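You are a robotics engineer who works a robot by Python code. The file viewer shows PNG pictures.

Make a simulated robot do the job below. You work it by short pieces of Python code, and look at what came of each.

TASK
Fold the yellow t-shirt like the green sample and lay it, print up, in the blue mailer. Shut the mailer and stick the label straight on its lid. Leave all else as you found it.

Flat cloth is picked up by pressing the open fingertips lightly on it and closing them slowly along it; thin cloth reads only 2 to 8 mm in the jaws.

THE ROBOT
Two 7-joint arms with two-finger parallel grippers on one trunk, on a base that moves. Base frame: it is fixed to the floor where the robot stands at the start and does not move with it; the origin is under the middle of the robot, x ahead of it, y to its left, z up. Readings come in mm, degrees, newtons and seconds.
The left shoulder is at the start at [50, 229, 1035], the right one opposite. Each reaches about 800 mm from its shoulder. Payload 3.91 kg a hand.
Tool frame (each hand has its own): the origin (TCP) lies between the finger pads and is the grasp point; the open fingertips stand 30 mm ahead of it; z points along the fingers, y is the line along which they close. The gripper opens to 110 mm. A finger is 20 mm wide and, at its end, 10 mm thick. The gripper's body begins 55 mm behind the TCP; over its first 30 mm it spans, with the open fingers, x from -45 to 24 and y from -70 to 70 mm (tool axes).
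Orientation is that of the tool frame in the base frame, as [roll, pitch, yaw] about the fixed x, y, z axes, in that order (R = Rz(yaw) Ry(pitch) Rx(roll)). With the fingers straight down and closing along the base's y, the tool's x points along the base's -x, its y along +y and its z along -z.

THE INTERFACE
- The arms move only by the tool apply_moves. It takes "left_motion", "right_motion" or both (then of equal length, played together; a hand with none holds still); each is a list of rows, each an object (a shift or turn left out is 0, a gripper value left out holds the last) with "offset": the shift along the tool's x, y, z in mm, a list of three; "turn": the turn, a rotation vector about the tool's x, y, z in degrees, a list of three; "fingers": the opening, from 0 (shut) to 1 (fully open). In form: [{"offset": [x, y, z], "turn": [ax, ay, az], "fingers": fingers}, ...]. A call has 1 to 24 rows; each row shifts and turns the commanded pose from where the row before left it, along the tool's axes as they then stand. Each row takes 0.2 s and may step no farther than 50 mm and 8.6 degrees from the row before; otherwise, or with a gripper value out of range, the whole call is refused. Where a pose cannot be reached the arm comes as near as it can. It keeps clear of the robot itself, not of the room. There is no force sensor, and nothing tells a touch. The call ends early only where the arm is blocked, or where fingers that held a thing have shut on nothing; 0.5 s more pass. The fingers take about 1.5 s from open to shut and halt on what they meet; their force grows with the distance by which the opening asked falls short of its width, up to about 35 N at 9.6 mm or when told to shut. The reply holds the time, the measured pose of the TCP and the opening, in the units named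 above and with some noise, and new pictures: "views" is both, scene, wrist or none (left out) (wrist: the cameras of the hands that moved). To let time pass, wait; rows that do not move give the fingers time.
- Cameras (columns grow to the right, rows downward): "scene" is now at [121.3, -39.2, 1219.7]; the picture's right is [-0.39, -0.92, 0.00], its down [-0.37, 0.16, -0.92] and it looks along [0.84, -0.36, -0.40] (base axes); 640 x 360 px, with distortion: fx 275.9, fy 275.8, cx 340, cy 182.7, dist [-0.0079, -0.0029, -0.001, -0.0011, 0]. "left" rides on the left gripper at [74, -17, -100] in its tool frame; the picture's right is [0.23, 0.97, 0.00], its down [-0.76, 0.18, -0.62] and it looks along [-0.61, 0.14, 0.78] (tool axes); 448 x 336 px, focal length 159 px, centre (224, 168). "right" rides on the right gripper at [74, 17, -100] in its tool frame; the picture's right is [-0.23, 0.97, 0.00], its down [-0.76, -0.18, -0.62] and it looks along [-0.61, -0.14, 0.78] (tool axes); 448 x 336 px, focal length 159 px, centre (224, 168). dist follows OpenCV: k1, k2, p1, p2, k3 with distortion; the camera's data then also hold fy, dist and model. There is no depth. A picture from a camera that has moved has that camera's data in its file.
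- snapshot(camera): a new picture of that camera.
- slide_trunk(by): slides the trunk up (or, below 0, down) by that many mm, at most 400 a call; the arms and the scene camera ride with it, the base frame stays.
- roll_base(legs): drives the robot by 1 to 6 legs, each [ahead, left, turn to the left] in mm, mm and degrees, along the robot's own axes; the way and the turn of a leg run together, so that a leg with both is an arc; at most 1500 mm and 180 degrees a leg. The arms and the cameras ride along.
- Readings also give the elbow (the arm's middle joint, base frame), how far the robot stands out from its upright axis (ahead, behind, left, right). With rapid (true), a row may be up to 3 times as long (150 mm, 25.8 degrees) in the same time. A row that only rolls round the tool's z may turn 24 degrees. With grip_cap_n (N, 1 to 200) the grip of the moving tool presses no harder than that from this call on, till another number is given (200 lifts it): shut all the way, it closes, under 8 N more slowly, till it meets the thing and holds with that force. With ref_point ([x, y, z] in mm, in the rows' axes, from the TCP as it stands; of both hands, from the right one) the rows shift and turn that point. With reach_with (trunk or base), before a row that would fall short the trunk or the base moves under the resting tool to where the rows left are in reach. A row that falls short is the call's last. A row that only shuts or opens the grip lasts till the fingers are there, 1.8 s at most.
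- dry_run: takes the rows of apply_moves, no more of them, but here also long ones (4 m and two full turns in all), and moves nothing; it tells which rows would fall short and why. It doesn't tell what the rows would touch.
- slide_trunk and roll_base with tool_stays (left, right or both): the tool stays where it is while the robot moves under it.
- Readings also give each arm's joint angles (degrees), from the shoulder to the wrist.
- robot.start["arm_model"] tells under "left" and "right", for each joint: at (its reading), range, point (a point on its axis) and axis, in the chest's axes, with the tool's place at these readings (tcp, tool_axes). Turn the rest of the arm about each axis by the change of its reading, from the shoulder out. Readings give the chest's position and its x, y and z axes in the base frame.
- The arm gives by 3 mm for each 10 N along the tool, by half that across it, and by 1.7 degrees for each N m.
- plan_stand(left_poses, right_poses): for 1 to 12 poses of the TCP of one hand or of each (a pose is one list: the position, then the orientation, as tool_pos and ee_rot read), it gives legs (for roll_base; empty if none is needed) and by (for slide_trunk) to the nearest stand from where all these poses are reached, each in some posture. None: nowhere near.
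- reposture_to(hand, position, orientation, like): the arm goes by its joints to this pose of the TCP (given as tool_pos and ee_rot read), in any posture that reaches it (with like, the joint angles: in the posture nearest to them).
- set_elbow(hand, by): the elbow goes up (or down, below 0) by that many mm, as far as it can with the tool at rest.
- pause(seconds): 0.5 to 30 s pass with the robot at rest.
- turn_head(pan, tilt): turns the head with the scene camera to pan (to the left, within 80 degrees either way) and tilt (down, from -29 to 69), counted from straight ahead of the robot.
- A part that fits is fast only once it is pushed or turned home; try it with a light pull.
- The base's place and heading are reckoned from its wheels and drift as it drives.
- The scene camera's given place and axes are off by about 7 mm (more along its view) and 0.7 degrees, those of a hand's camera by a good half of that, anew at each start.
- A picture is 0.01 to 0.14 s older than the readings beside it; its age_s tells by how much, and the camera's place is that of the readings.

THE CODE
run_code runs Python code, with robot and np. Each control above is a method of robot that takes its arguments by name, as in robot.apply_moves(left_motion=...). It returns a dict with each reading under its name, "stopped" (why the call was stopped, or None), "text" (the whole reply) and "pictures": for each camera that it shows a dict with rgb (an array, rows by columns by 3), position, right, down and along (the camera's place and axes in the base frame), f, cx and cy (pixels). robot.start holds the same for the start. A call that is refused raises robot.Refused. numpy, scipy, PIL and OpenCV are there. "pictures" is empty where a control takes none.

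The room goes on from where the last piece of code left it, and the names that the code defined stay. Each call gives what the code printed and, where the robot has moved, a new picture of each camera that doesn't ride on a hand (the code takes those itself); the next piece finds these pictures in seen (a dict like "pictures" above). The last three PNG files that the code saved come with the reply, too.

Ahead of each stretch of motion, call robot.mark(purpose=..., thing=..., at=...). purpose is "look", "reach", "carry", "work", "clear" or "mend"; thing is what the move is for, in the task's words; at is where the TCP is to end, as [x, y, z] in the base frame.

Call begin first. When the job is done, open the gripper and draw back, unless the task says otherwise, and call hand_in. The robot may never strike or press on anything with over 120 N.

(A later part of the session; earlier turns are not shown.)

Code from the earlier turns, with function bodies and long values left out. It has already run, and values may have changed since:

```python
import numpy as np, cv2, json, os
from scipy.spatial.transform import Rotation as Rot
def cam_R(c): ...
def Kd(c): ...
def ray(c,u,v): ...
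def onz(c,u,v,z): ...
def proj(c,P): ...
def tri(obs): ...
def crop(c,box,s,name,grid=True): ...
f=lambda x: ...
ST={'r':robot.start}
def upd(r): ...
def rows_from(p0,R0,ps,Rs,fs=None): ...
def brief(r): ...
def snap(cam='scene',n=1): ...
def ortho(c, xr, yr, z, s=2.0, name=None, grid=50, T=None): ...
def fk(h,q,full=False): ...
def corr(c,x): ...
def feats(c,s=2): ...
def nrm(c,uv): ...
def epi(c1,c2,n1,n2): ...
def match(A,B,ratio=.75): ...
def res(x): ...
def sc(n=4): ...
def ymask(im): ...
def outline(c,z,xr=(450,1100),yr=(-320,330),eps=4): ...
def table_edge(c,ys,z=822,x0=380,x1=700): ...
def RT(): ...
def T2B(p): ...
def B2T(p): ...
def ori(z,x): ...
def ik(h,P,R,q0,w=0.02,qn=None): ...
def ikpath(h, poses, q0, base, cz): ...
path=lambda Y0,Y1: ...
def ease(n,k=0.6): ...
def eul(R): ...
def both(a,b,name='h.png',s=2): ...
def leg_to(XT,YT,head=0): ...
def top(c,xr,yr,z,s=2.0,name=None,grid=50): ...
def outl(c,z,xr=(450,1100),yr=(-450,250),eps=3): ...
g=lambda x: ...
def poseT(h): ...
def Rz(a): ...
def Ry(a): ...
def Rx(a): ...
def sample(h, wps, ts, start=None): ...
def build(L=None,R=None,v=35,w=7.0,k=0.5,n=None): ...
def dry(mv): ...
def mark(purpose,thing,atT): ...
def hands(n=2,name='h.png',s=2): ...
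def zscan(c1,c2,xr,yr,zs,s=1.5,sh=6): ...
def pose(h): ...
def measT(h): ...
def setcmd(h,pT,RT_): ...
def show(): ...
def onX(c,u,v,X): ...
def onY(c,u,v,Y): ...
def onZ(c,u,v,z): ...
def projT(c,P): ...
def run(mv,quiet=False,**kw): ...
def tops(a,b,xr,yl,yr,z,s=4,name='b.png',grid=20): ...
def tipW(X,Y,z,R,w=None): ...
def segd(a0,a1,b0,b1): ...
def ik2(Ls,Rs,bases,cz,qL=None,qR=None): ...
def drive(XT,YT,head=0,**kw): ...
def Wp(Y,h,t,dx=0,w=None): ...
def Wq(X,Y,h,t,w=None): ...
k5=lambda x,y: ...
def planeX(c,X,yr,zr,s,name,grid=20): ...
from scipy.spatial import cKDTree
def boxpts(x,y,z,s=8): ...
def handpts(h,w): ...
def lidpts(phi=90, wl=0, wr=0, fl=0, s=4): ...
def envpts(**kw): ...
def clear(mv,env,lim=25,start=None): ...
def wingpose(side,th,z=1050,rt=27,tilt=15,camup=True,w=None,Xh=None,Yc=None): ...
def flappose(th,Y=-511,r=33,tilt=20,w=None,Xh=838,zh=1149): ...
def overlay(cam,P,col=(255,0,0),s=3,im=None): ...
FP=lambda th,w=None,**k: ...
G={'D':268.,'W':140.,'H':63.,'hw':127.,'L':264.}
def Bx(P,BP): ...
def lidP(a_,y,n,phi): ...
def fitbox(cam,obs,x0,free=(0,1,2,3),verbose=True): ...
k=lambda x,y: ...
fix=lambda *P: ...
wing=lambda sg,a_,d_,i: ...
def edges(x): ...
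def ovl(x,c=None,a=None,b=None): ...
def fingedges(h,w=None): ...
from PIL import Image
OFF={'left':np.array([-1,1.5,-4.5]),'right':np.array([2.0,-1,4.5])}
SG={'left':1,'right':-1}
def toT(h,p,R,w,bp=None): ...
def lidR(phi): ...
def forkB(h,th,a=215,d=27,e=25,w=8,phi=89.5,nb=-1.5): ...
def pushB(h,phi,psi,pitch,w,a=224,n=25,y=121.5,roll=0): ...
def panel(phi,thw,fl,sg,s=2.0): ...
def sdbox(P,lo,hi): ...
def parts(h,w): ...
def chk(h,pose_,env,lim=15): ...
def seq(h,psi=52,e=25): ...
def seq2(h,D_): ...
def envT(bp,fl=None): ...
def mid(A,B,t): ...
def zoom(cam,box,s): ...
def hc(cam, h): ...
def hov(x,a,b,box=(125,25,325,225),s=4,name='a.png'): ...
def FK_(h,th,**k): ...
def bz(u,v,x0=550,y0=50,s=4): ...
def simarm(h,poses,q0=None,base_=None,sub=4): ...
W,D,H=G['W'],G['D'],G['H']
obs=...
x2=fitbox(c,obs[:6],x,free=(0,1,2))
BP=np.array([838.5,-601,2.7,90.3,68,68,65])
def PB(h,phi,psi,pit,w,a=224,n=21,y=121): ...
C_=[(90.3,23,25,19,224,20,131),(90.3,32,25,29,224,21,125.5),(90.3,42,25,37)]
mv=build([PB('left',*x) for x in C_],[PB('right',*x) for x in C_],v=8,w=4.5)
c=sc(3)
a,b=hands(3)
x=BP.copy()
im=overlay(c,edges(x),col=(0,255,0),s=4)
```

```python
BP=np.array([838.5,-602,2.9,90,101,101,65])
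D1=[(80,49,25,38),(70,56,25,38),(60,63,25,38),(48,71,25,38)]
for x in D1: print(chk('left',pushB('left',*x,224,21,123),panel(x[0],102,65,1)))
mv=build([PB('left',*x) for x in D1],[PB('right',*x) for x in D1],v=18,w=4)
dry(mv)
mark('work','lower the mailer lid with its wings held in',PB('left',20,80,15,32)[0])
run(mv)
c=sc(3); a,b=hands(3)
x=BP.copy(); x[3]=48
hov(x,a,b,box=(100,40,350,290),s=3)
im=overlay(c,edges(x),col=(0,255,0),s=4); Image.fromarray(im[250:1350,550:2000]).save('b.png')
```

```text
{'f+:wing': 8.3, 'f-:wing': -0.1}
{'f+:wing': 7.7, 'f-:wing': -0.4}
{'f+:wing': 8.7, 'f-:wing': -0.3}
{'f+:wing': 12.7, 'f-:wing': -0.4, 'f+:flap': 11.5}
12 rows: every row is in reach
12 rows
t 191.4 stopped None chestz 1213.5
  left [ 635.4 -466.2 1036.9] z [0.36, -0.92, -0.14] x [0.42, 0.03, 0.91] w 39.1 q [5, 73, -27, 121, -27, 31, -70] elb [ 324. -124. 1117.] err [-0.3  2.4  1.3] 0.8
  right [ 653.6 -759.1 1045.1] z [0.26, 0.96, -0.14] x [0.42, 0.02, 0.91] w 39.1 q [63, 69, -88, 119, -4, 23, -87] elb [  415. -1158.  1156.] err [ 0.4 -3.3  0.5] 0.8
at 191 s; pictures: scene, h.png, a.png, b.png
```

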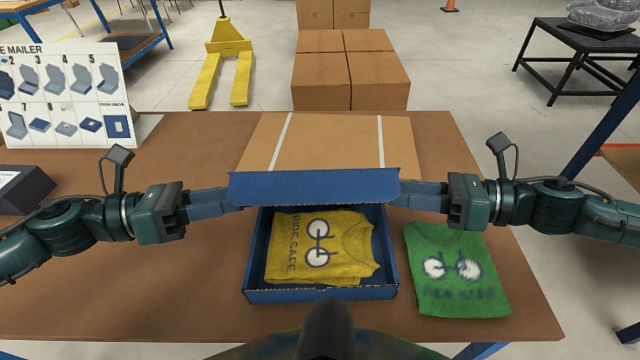

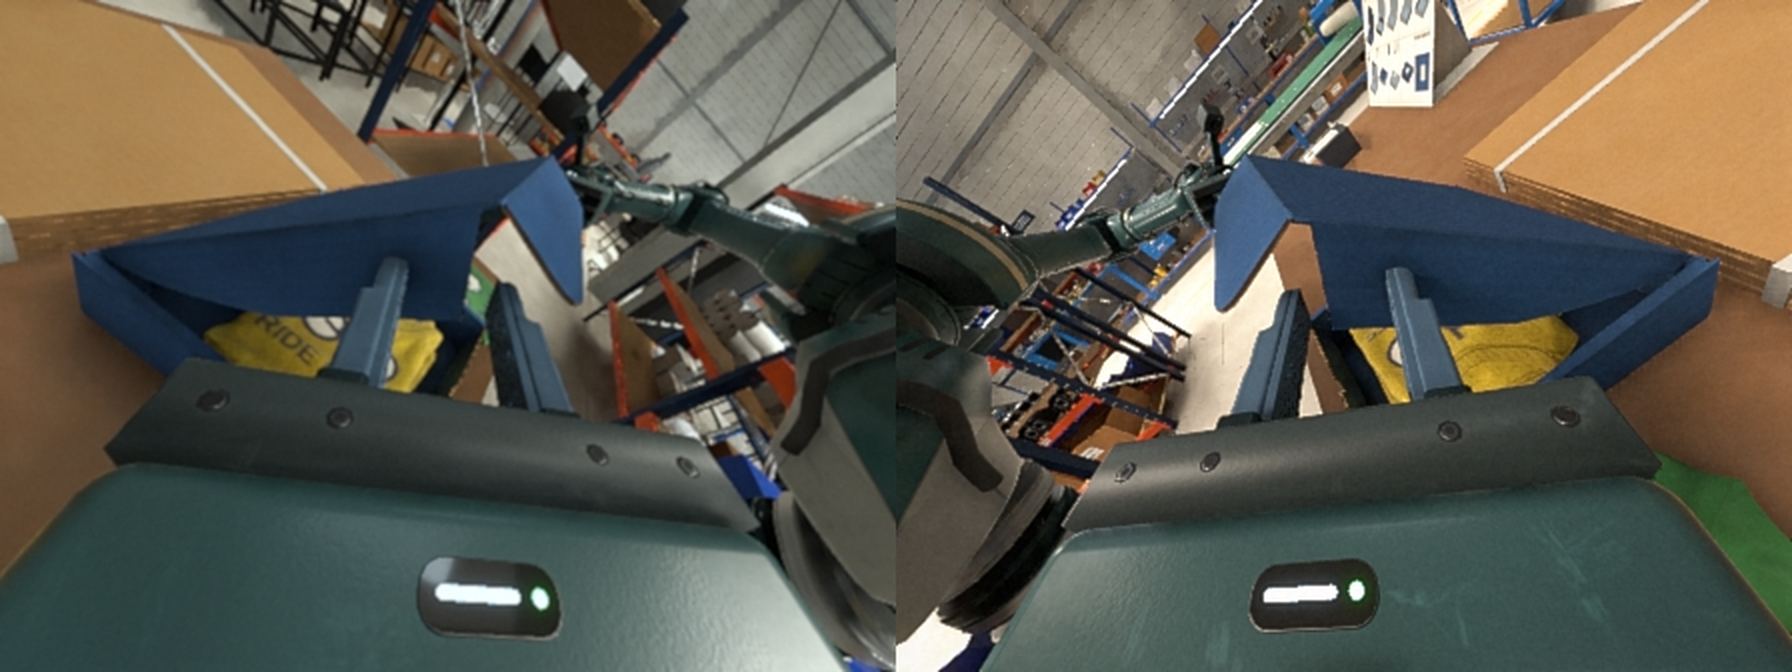

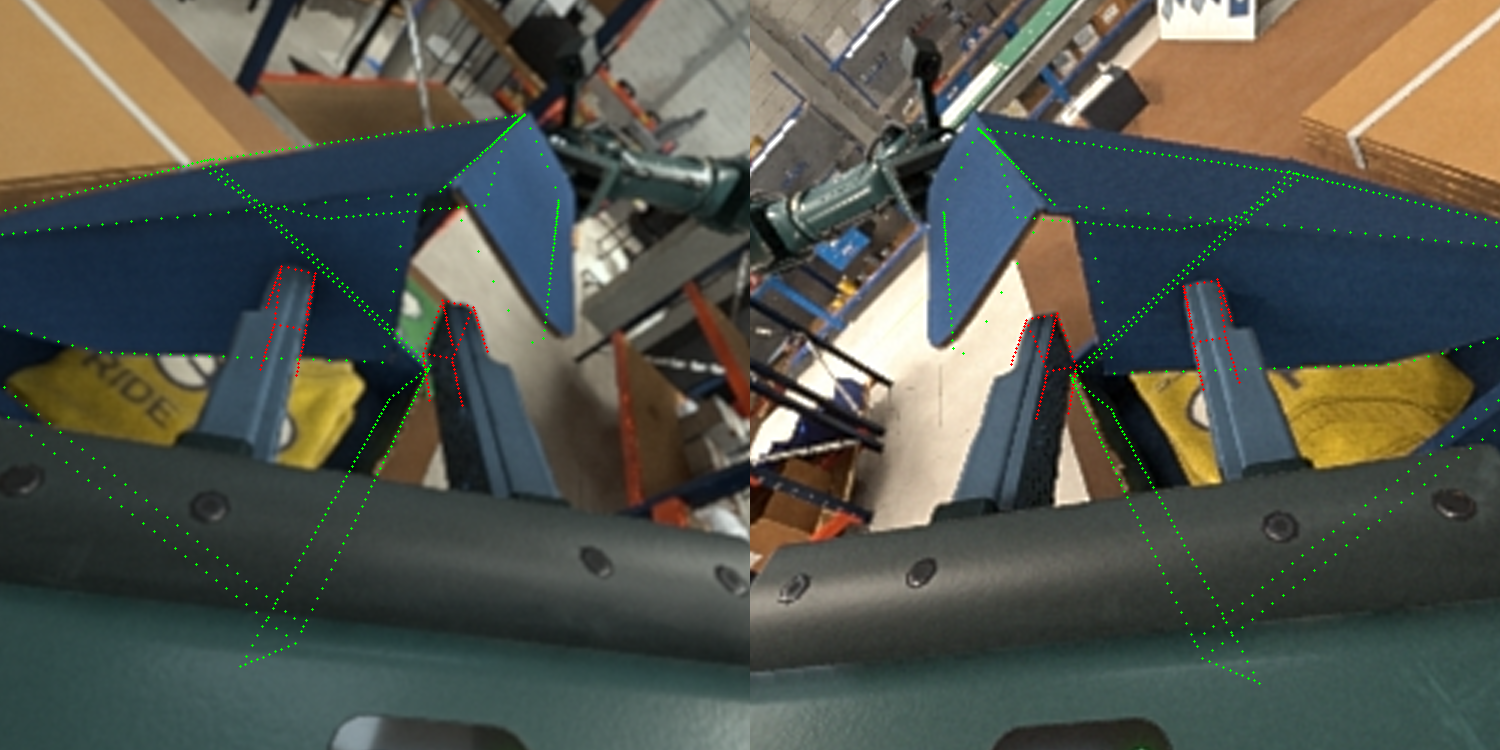

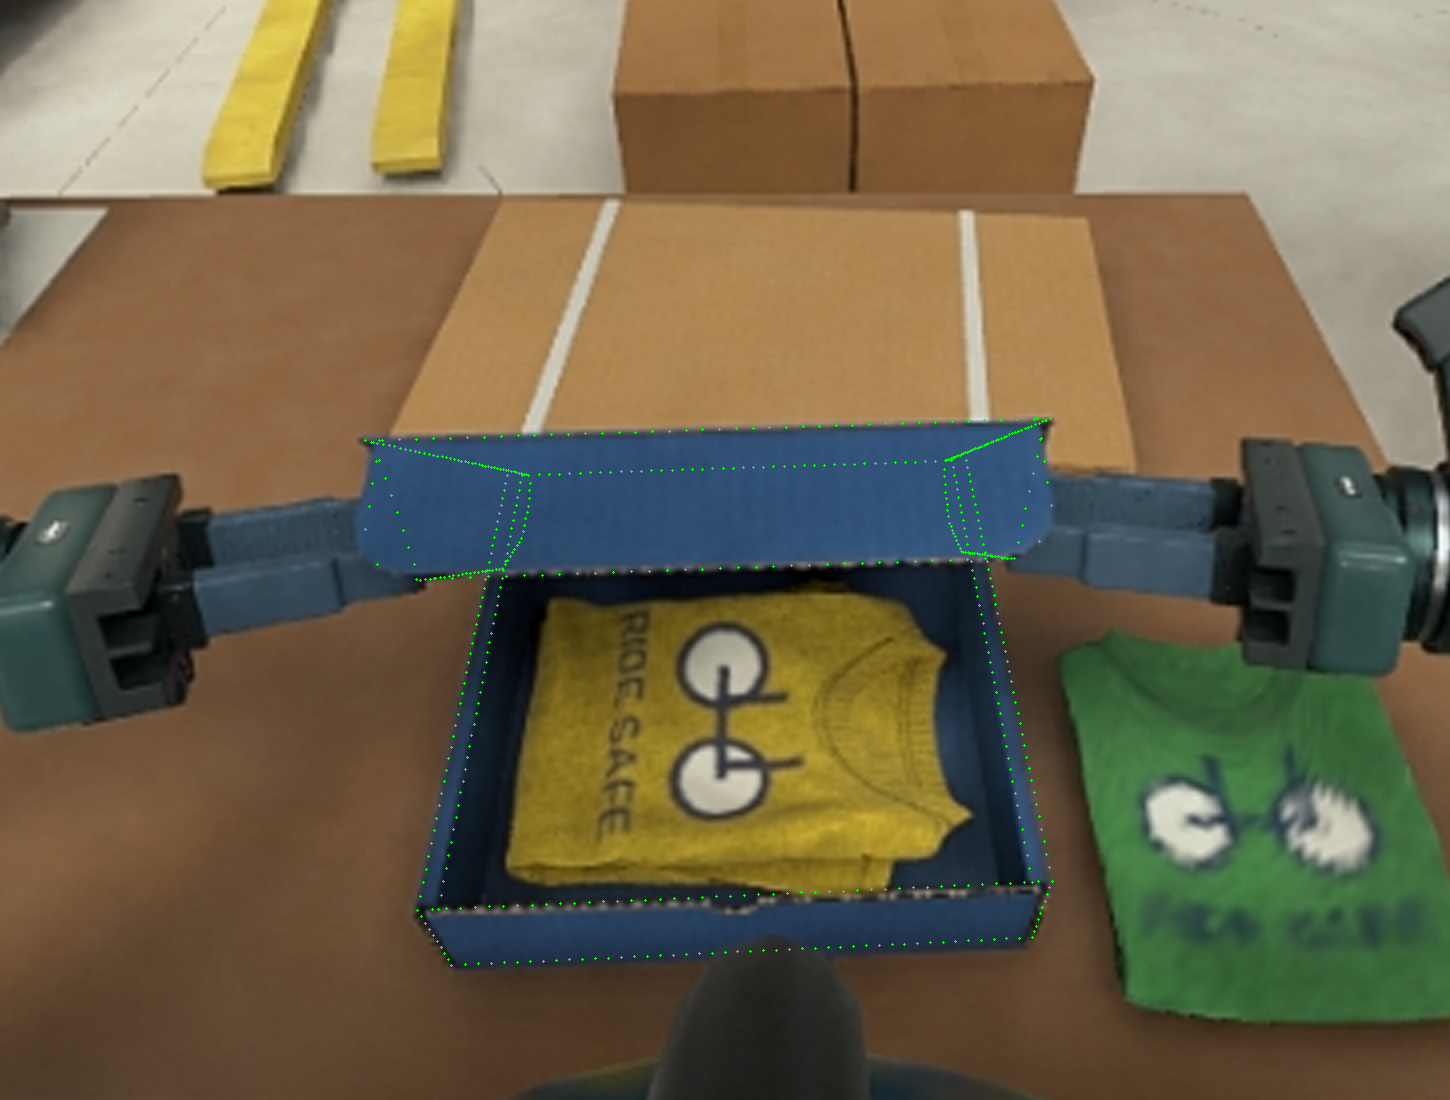

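```python
BP=np.array([837,-601.3,2.8,48,101,101,61])
D2=[(38,76,21,36),(27,79,15,34),(17,80,9,33)]
for x in D2: print(chk('left',pushB('left',*x,224,21,123),panel(x[0],102,60,1),lim=30))
mv=build([PB('left',*x) for x in D2],[PB('right',*x) for x in D2],v=16,w=4)
e=envT(BP); e.pop('box'); clear(mv,e,lim=45)
dry(mv)
run(mv)
c=sc(3); a,b=hands(3)
x=BP.copy(); x[3]=17
hov(x,a,b,box=(60,40,390,260),s=3)
im=overlay(c,edges(x),col=(0,255,0),s=4); Image.fromarray(im[450:1350,550:2000]).save('b.png')
```

```text
{'f+:wing': 12.6, 'f-:wing': -0.6, 'f+:flap': 12.8, 'f-:lid': 19.8}
{'f+:wing': 10.7, 'f-:wing': -0.5, 'f+:flap': 11.9, 'f+:lid': 29.5, 'f-:lid': 20.6}
{'f+:wing': 9.3, 'f-:wing': -0.4, 'f+:flap': 10.8, 'f+:lid': 27.1, 'f-:lid': 21.2, 'f-:wall': 24.3}
clear: {('left', 'body', 'table'): (43, 10), ('right', 'body', 'sample'): (33, 10), ('right', 'wrist', 'sample'): (40, 10), 'hands': (214, 0)}
11 rows: every row is in reach
11 rows
t 193.9 stopped None chestz 1213.6
  left [ 585.5 -462.6  920.8] z [0.22, -0.97, -0.03] x [0.16, 0.0, 0.99] w 33.1 q [-9, 57, -24, 105, -30, 52, -104] elb [ 288. -162. 1037.] err [-0.4  2.7  1.4] 0.5
  right [ 603.4 -764.4  928.1] z [0.14, 0.99, -0.03] x [0.16, 0.01, 0.99] w 33.8 q [38, 62, -81, 105, 0, 40, -126] elb [  400. -1141.  1088.] err [-0.  -2.7 -0.3] 0.8
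at 194 s; pictures: scene, h.png, a.png, b.png
```

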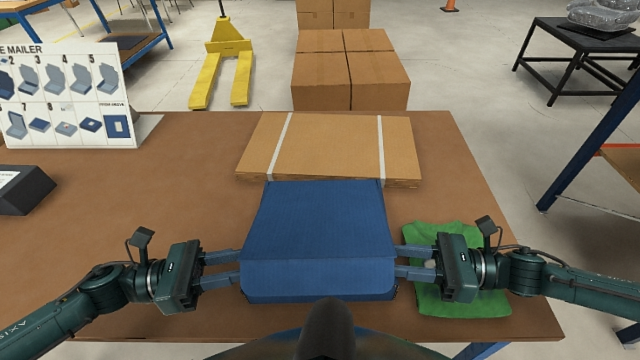

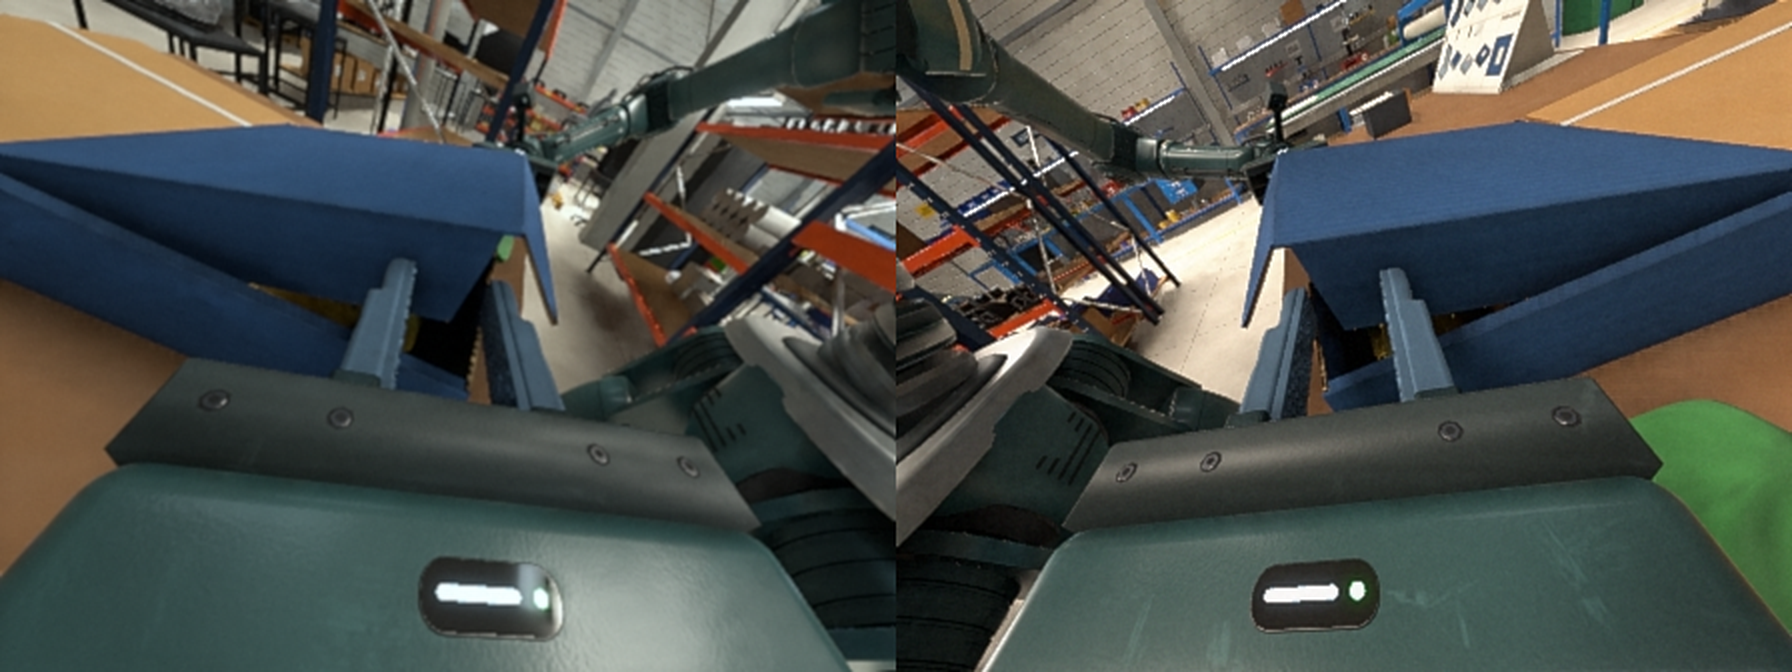

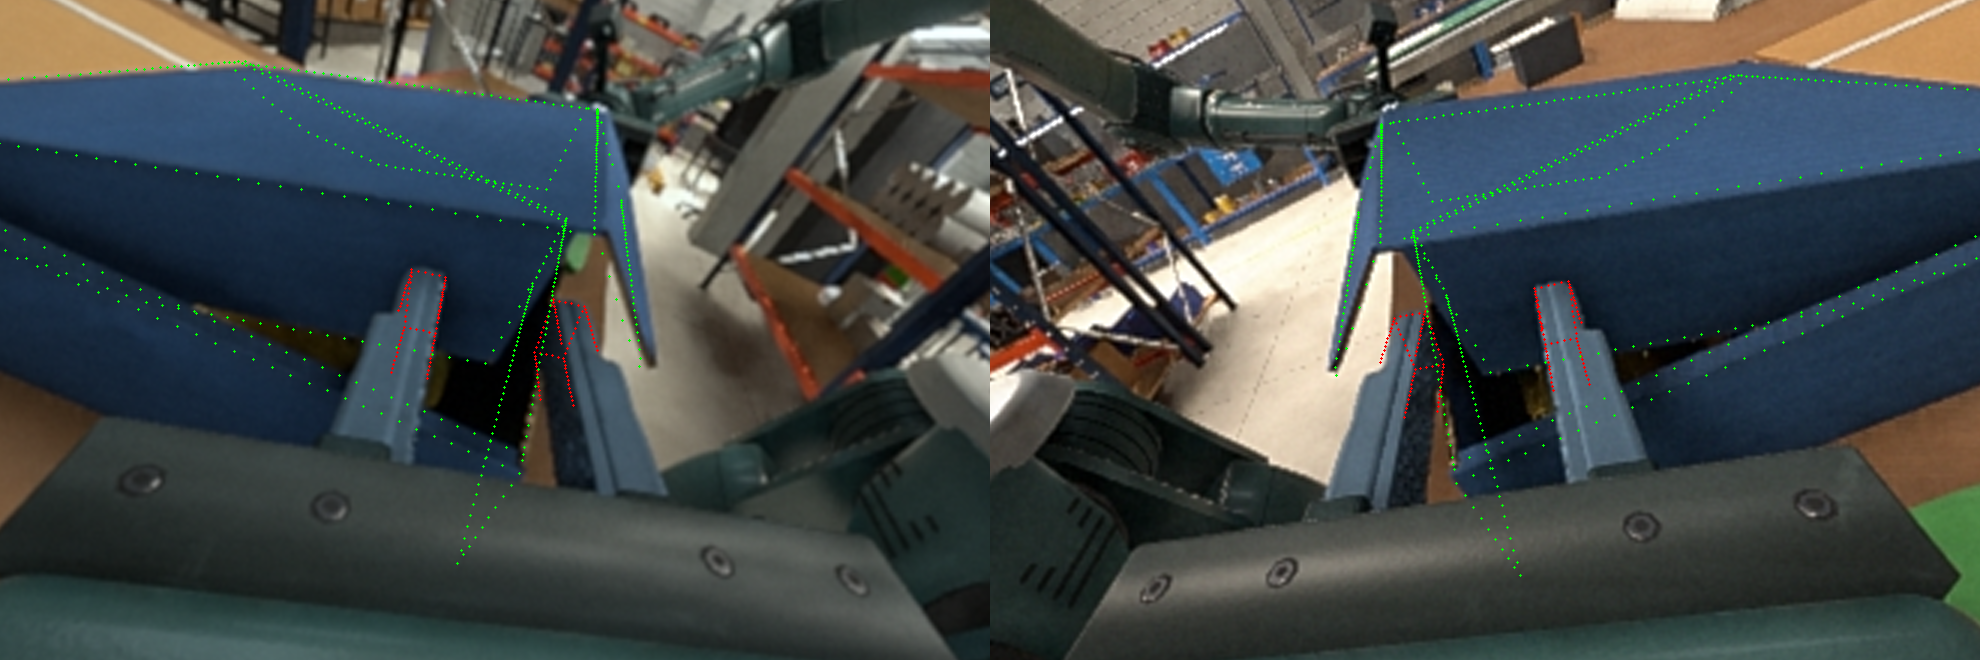

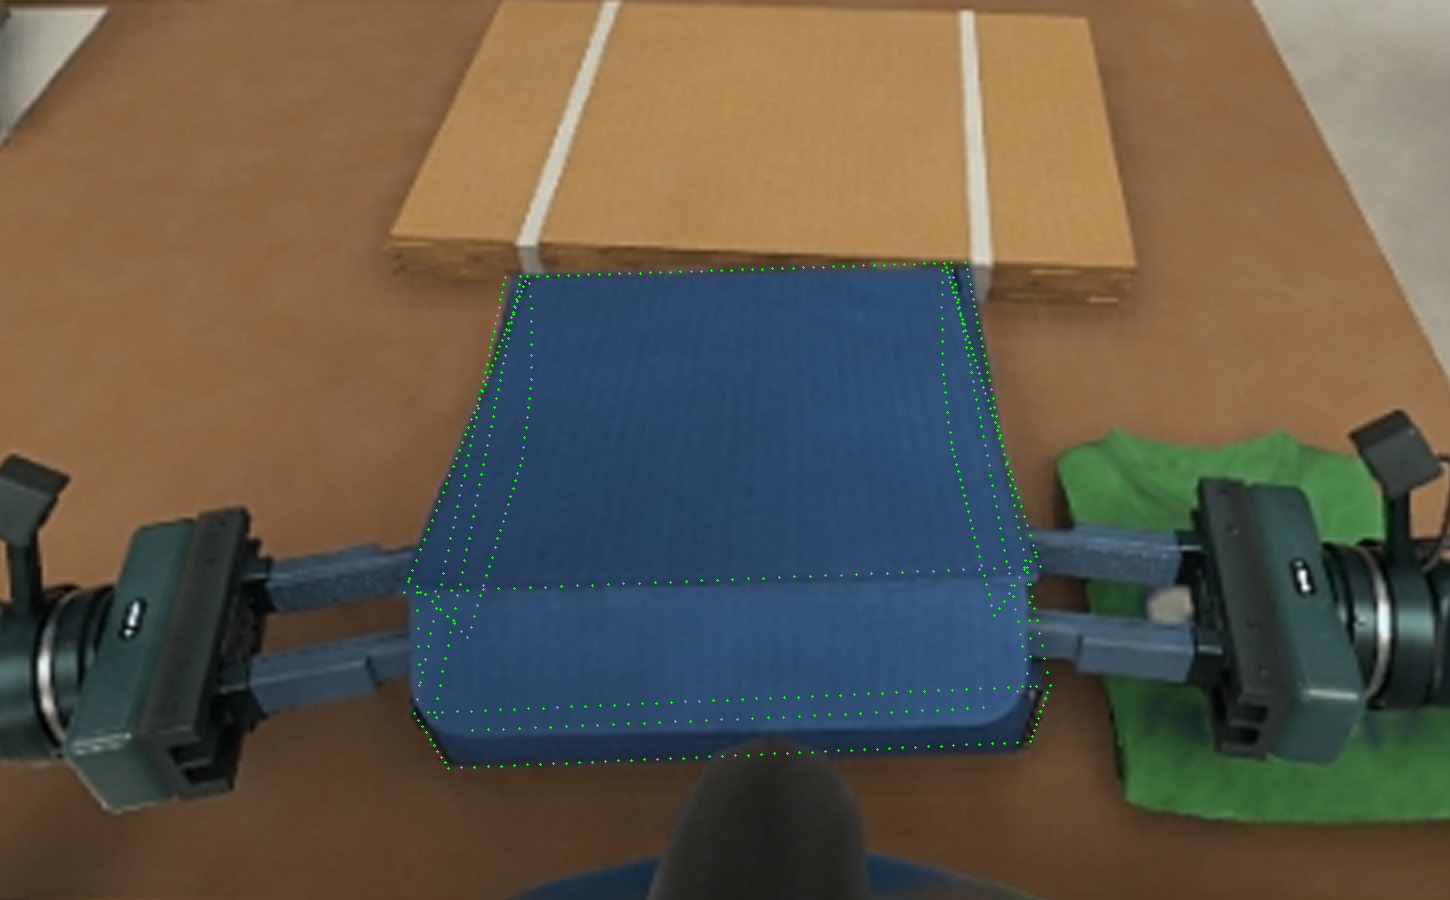

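```python
BP=np.array([835.5,-600,2.7,17,90,90,61])
def outp(h,d,dz=0,w=None):
    p,R=poseT(h); return (p+Rz(BP[2]).apply([0,SG[h]*d,dz]),R,w)
mark('clear','the side wings of the mailer lid',outp('left',36)[0])
mv=build([outp('left',10),outp('left',36,2)],[outp('right',10),outp('right',36,2)],v=9,w=4)
run(mv)
c=sc(3); a,b=hands(3)
hov(BP,a,b,box=(60,40,390,260),s=3)
im=overlay(c,edges(BP),col=(0,255,0),s=4); Image.fromarray(im[450:1350,550:2000]).save('b.png')
```

```text
6 rows
t 195.3 stopped None chestz 1213.3
  left [ 583.5 -429.4  921.6] z [0.22, -0.98, -0.03] x [0.16, 0.0, 0.99] w 32.9 q [-12, 60, -21, 102, -26, 57, -106] elb [ 284. -152. 1052.] err [-0.8 -0.   0.2] 0.3
  right [ 604.2 -797.3  929.6] z [0.13, 0.99, -0.03] x [0.15, 0.01, 0.99] w 33.4 q [37, 66, -80, 103, 0, 46, -125] elb [  390. -1150.  1100.] err [-0.9  0.3 -0.8] 0.3
at 195 s; pictures: scene, h.png, a.png, b.png
```

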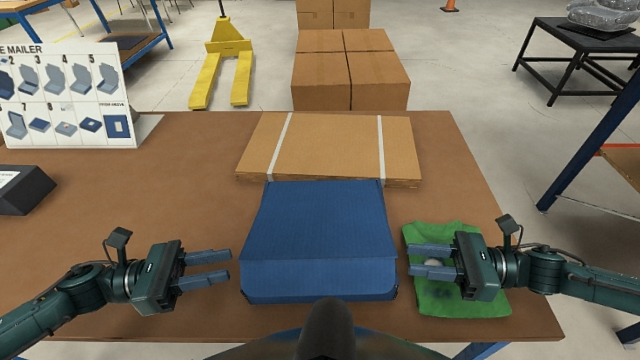

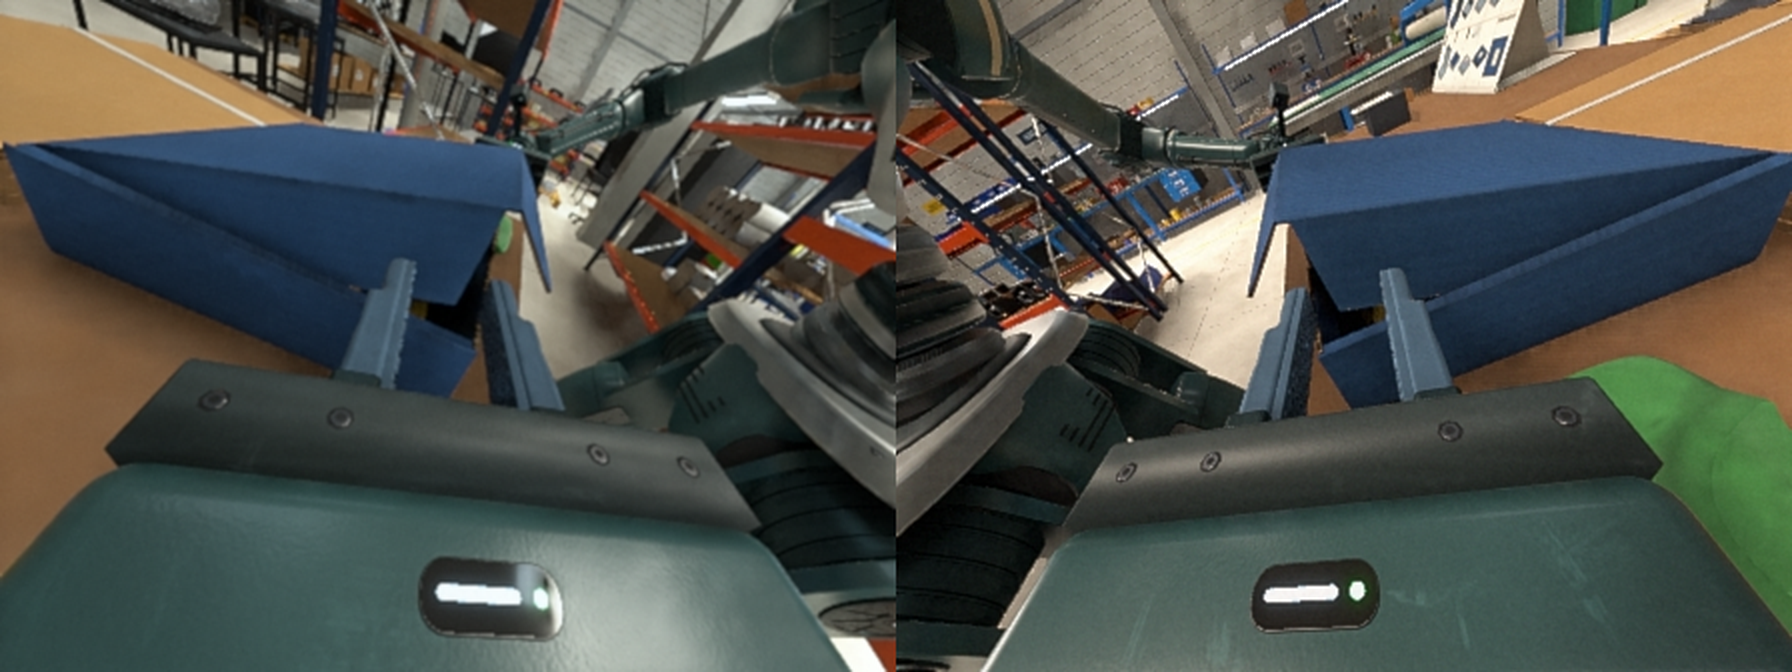

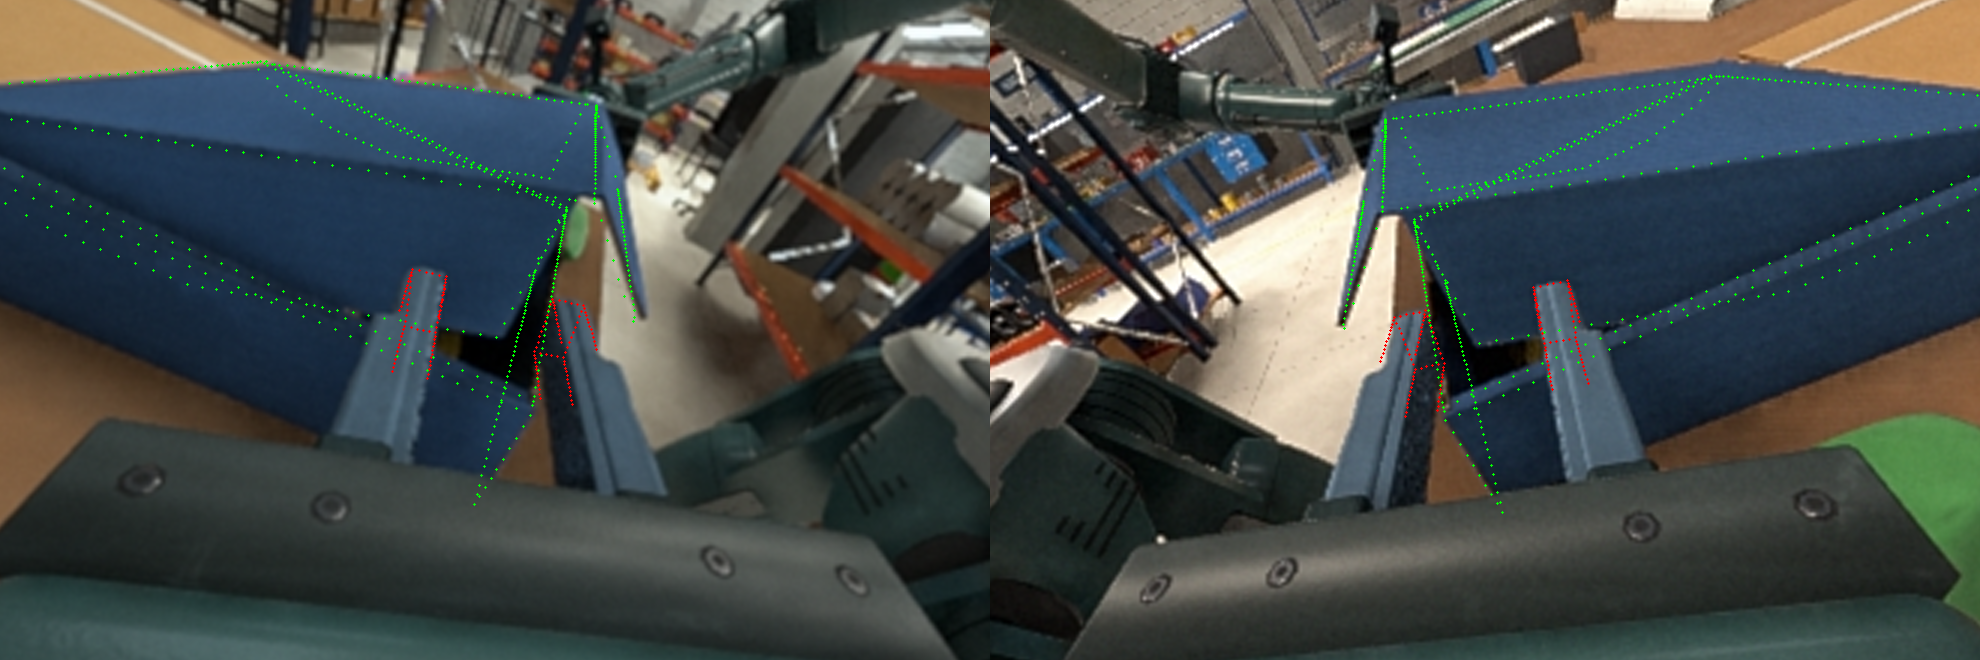

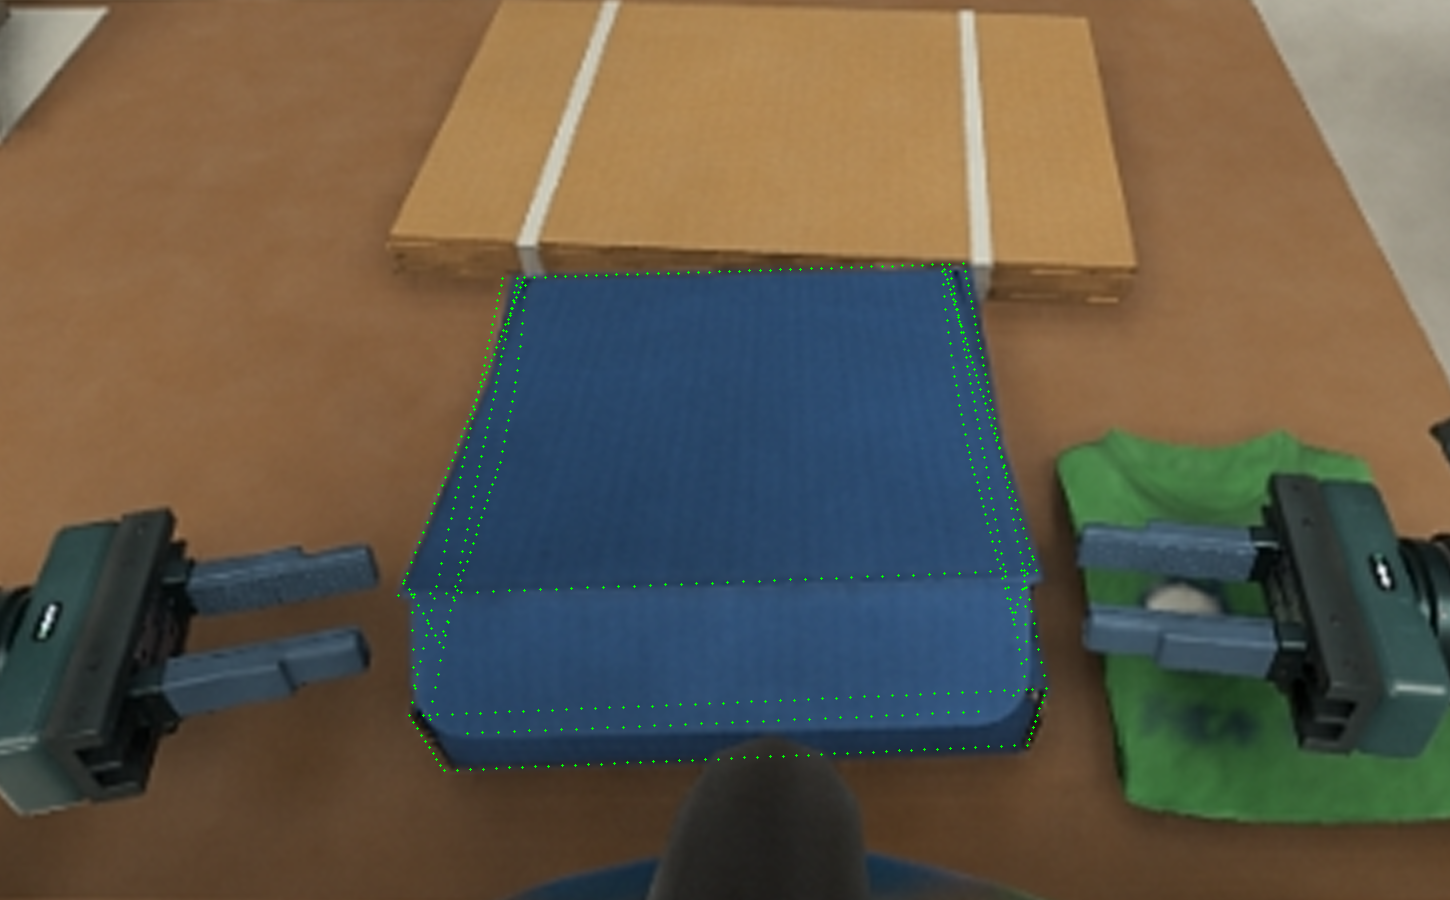

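```python
BP=np.array([835.5,-600.5,2.5,17,90,90,60])
def guideB(phi,ps,tau,w,r=28,gap=0,y=0):
    t=np.radians(tau); s=np.radians(ps); R=ori([np.sin(t),0,-np.cos(t)],[0,1,0])
    Pc=lidP(264+r*np.cos(s)+(1.5+gap)*np.sin(s),y,r*np.sin(s)-(1.5+gap)*np.cos(s),phi)
    fw=np.array([np.cos(t),0,np.sin(t)])
    return Pc+fw*w/2-30*R.apply([0,0,1]),R,w
def fargap(g,phi):
    p,R,w=g; fw=R.apply([0,1,0]); fw=fw*np.sign(fw[0]); q=p+R.apply([0,0,30])+fw*w/2-[0,0,63]; t=np.radians(phi)
    return round(q@[np.sin(t),0,np.cos(t)]-1.5,1),round(q@[-np.cos(t),0,np.sin(t)])
for x in((17,60,22,62,28,8),(17,60,22,62),(17,85,22,60),(17,112,22,54),(13,112,24,54),(9.5,108,26,54)):
    g=guideB(*x); print(x,np.round(g[0]),'far gap,a',fargap(g,x[0]),chk('right',g,panel(x[0],90,x[1],1)))
def backB(gap,z,lean=8,w=80,camfwd=True):
    t=np.radians(lean); R=ori([np.sin(t),0,-np.cos(t)],[1 if camfwd else -1,0,0])
    # near face of the fingers passes 'gap' behind the hinge's outer edge
    P=np.array([2.5+gap,0,63.])+10*np.array([np.cos(t),0,np.sin(t)])+R.apply([0,0,1])*(63-z)/np.cos(t)
    return P-30*R.apply([0,0,1]),R,w
for cf in(True,False):
    E=toT('left',*backB(8,85,camfwd=cf)); p0,R0=poseT('left')
    print('turn',np.degrees((R0.inv()*E[1]).magnitude()))
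    simarm('left',[(np.array([640,-420,985.]),mid(R0,E[1],0.3)),(np.array([760,-490,1010.]),mid(R0,E[1],0.7)),E,toT('left',*backB(1,35,camfwd=cf))])
E=toT('right',*guideB(17,60,22,62,28,10)); p0,R0=poseT('right')
simarm('right',[(np.array([590,-785,975.]),mid(R0,E[1],0.25)),(np.array([570,-700,1020.]),mid(R0,E[1],0.7)),E,toT('right',*guideB(17,112,22,54)),toT('right',*guideB(9.5,108,26,54))])
```

```text
(17, 60, 22, 62, 28, 8) [-262.    0.  167.] far gap,a (np.float64(18.0), 238) {'f-:flap': 9.5}
(17, 60, 22, 62) [-256.    0.  162.] far gap,a (np.float64(14.0), 231) {'f-:flap': 1.5, 'f+:lid': 14.0}
(17, 85, 22, 60) [-248.    0.  154.] far gap,a (np.float64(8.5), 221) {'f-:flap': 1.5, 'f+:lid': 8.6}
(17, 112, 22, 54) [-238.    0.  150.] far gap,a (np.float64(6.0), 213) {'f-:flap': 1.5, 'f+:lid': 6.0, 'f-:lid': 10.6}
(13, 112, 24, 54) [-242.    0.  133.] far gap,a (np.float64(4.5), 212) {'f-:flap': 1.5, 'f+:lid': 4.5, 'f-:lid': 9.6}
(9.5, 108, 26, 54) [-247.    0.  117.] far gap,a (np.float64(2.8), 213) {'f-:flap': 1.5, 'f+:lid': 2.9, 'f-:lid': 10.7, 'f-:wall': 11.3}
turn 103.80996072972118
left [ 640. -420.  985.] [  2  83 -29 121 -39  24 -61] e1.0 dq20 el [ 320. -114. 1164.]
left [ 760. -490. 1010.] [  52   45  -49  109 -116   76   36] e0.3 dq13 el [ 489. -211. 1082.]
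left [ 848. -600.  934.] [  68    6  -64   56 -127   90   46] e0.4 dq19 el [ 591. -407. 1104.]
left [ 848. -600.  884.] [  65    4  -66   50 -129   83   44] e0.0 dq2 el [ 585. -416. 1087.]
turn 135.21950695211078
left [ 640. -420.  985.] [ 22  62 -30 100 -52  75 -98] e0.2 dq9 el [ 375. -151. 1077.]
left [ 760. -490. 1010.] [  63   35  -53   82  -90   97 -110] e0.2 dq8 el [ 541. -255. 1105.]
left [ 848. -600.  934.] [  73    7  -74   56 -118   85 -132] e0.2 dq9 el [ 598. -399. 1125.]
left [ 848. -600.  884.] [  69    6  -76   50 -119   80 -133] e0.0 dq2 el [ 592. -409. 1106.]
right [ 590. -785.  975.] [ 61  75 -94 125 -34  24 -91] e0.8 dq14 el [  386. -1173.  1165.]
right [ 570. -700. 1020.] [  86   46  -95  142 -118   63   14] e0.4 dq15 el [  531. -1085.  1197.]
right [ 574. -613.  995.] [  92    6 -100  121 -113   89   24] e0.1 dq9 el [ 611. -892. 1222.]
right [ 600. -612.  977.] [  91    7 -103  117 -116   86   20] e0.0 dq1 el [ 611. -898. 1214.]
right [ 591. -612.  944.] [  88    5 -108  118 -125   86   26] e0.0 dq2 el [ 611. -886. 1197.]
at 195 s; pictures: none, as the robot has not moved
```

```python
def backB(gap,z,lean=4,side=25,w=50,y=0,camfwd=True):
    t=np.radians(lean); s=np.radians(side)
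    R=Ry(-lean)*ori([0,-np.sin(s),-np.cos(s)],[1 if camfwd else -1,0,0]); zx=R.apply([0,0,1])
    P=np.array([2.5+gap,y,63.])+10*np.array([np.cos(t),0,np.sin(t)])+zx*(63-z)/(-zx[2])
    return P-30*zx,R,w
EL=toT('left',*backB(9,90)); pl,Rl=poseT('left')
ER=toT('right',*guideB(17,60,22,62,28,22)); pr,Rr=poseT('right')
print(np.degrees((Rl.inv()*EL[1]).magnitude()),EL[1].apply([0,0,1]))
Lw=[(np.array([635,-425,965.]),mid(Rl,EL[1],0.25),38),(np.array([755,-480,995.]),mid(Rl,EL[1],0.65),46),EL,toT('left',*backB(5,36))]
Rw=[(np.array([595,-795,975.]),mid(Rr,ER[1],0.22),40),(np.array([572,-715,1022.]),mid(Rr,ER[1],0.62),52),ER,toT('right',*guideB(17,60,22,62,28,8))]
simarm('left',Lw); simarm('right',Rw)
def envT(bp):
    x=np.array(bp,float); P=[]
    for sg,i in((1,4),(-1,5)):
        pn=panel(x[3],x[i],x[6],sg,s=4)
        P+=[pn['wing'],pn['flap'],pn['wall'],np.array([lidP(a_,sg*y,-1.5,x[3]) for a_ in np.arange(0,264.1,4) for y in np.linspace(0,127,32)])]
    P.append(boxpts((-1,2),(-140,140),(0,63),4))
    e={'box':Bx(np.vstack(P),x[:3])}
    e['stack']=boxpts((888,1250),(-870,-348),(822,858),10); e['sample']=boxpts((535,755),(-968,-788),(822,842),10)
    return {k:cKDTree(v) for k,v in e.items()}
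mv=build(Lw,Rw,v=32,w=7.5)
clear(mv,envT(BP),lim=30); dry(mv)
```

```text
91.94616737012824 [ 0.1 -0.4 -0.9]
left [ 635. -425.  965.] [  0  74 -28 112 -31  37 -74] e0.3 dq10 el [ 319. -125. 1118.]
left [ 755. -480.  995.] [ 51  55 -55 103 -88  54  15] e0.3 dq14 el [ 456. -175. 1101.]
left [ 851. -574.  935.] [ 68  19 -68  59 -97  73  35] e0.3 dq16 el [ 581. -334. 1109.]
left [ 852. -599.  881.] [ 65  13 -69  51 -99  68  31] e0.1 dq2 el [ 580. -366. 1089.]
right [ 595. -795.  975.] [ 56  76 -89 122 -27  28 -97] e0.5 dq10 el [  380. -1173.  1161.]
right [ 572. -715. 1022.] [  83   55  -94  142 -116   54    7] e0.4 dq14 el [  495. -1119.  1190.]
right [ 566. -613. 1004.] [  93    6  -99  123 -112   90   26] e0.2 dq11 el [ 611. -890. 1228.]
right [ 576. -613.  994.] [  93    6 -101  121 -113   89   24] e0.0 dq0 el [ 611. -892. 1224.]
clear: {('left', 'fing', 'box'): (4, 19), ('left', 'fing', 'stack'): (24, 18), ('left', 'body', 'box'): (2, 19), ('left', 'fing', 'table'): (17, 19), ('right', 'fing', 'box'): (12, 19), 'hands': (162, 13)}
20 rows: every row is in reach
at 195 s; pictures: scene
```

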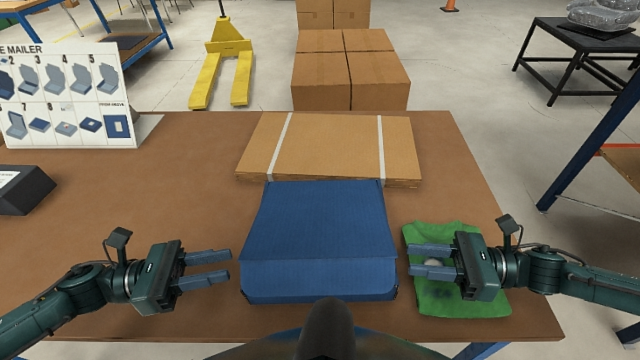

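```python
EL=toT('left',*backB(10,85,side=15,w=40)); 
Lw=[(np.array([635,-425,965.]),mid(Rl,EL[1],0.25),36),(np.array([755,-485,998.]),mid(Rl,EL[1],0.65),40),EL,toT('left',*backB(6,42,side=15,w=40))]
Rw=[(np.array([608,-790,975.]),mid(Rr,ER[1],0.22),40),(np.array([600,-712,1016.]),mid(Rr,ER[1],0.62),52),toT('right',*guideB(17,60,22,62,28,20,y=-12)),toT('right',*guideB(17,60,22,62,28,8))]
mv=build(Lw,Rw,v=32,w=7.5)
clear(mv,envT(BP),lim=30); dry(mv)
```

```text
clear: {('left', 'fing', 'box'): (5, 19), ('left', 'fing', 'stack'): (24, 19), ('left', 'fing', 'table'): (30, 19), ('left', 'body', 'box'): (23, 19), ('right', 'fing', 'box'): (8, 7), 'hands': (143, 13)}
20 rows: every row is in reach
at 195 s; pictures: scene
```

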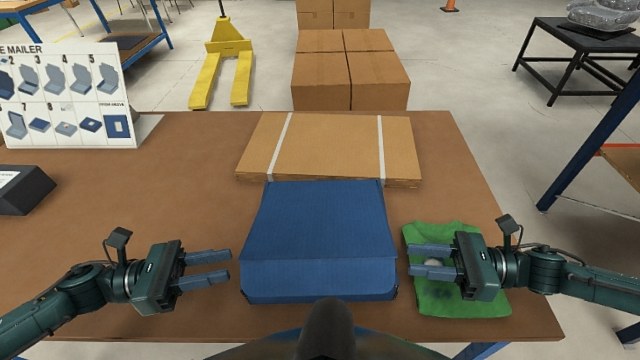

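```python
def rowclear(mv,env):
    for k,rows_ in mv.items():
        h=k[:-7];p,R=poseT(h);w=ST['r'][h+'_width'];o=[]
        for row in rows_:
            p=p+R.apply(row.get('offset',[0,0,0]));R=R*Rot.from_rotvec(row.get('turn',[0,0,0]),degrees=True);w=row.get('fingers',w/110)*110
            Q=R.apply(np.vstack(list(handpts(h,w).values())))+p-OFF[h]
            o.append(int(min(min(t.query(Q)[0].min() for t in env.values()),Q[:,2].min()-822)))
        print(h,o)
Rw[0]=(np.array([608,-796,988.]),Rw[0][1],40); Rw[1]=(np.array([600,-716,1030.]),Rw[1][1],52)
mv=build(Lw,Rw,v=32,w=7.5); rowclear(mv,envT(BP)); 
t=robot.dry_run(**mv)['text']; print(t)
if 'every row is in reach' in t:
    mark('reach','the tuck flap and the back wall of the mailer',Rw[-1][0])
    run(mv)
    c=sc(3); a,b=hands(3)
    hov(BP,a,b,box=(90,40,360,260),s=3)
```

```text
left [21, 20, 18, 18, 19, 24, 30, 40, 45, 50, 54, 54, 49, 42, 34, 25, 18, 9, 7, 6]
right [25, 24, 23, 23, 26, 26, 23, 19, 23, 27, 27, 25, 24, 24, 23, 22, 21, 18, 14, 9]
every row is in reach
20 rows
t 199.8 stopped None chestz 1213.4
  left [ 851.3 -597.2  889.3] z [0.08, -0.26, -0.96] x [1.0, 0.04, 0.07] w 39.1 q [68, 10, -72, 49, -106, 73, 37] elb [ 587. -384. 1103.] err [-1.   0.1  0.2] 0.2
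  right [ 575.8 -613.3  993.7] z [0.38, 0.02, -0.93] x [-0.04, 1.0, 0.0] w 60.5 q [102, 4, -108, 121, -108, 79, 28] elb [ 604. -880. 1274.] err [-0.1 -0.4 -0.3] 0.1
at 200 s; pictures: scene, h.png, a.png
```

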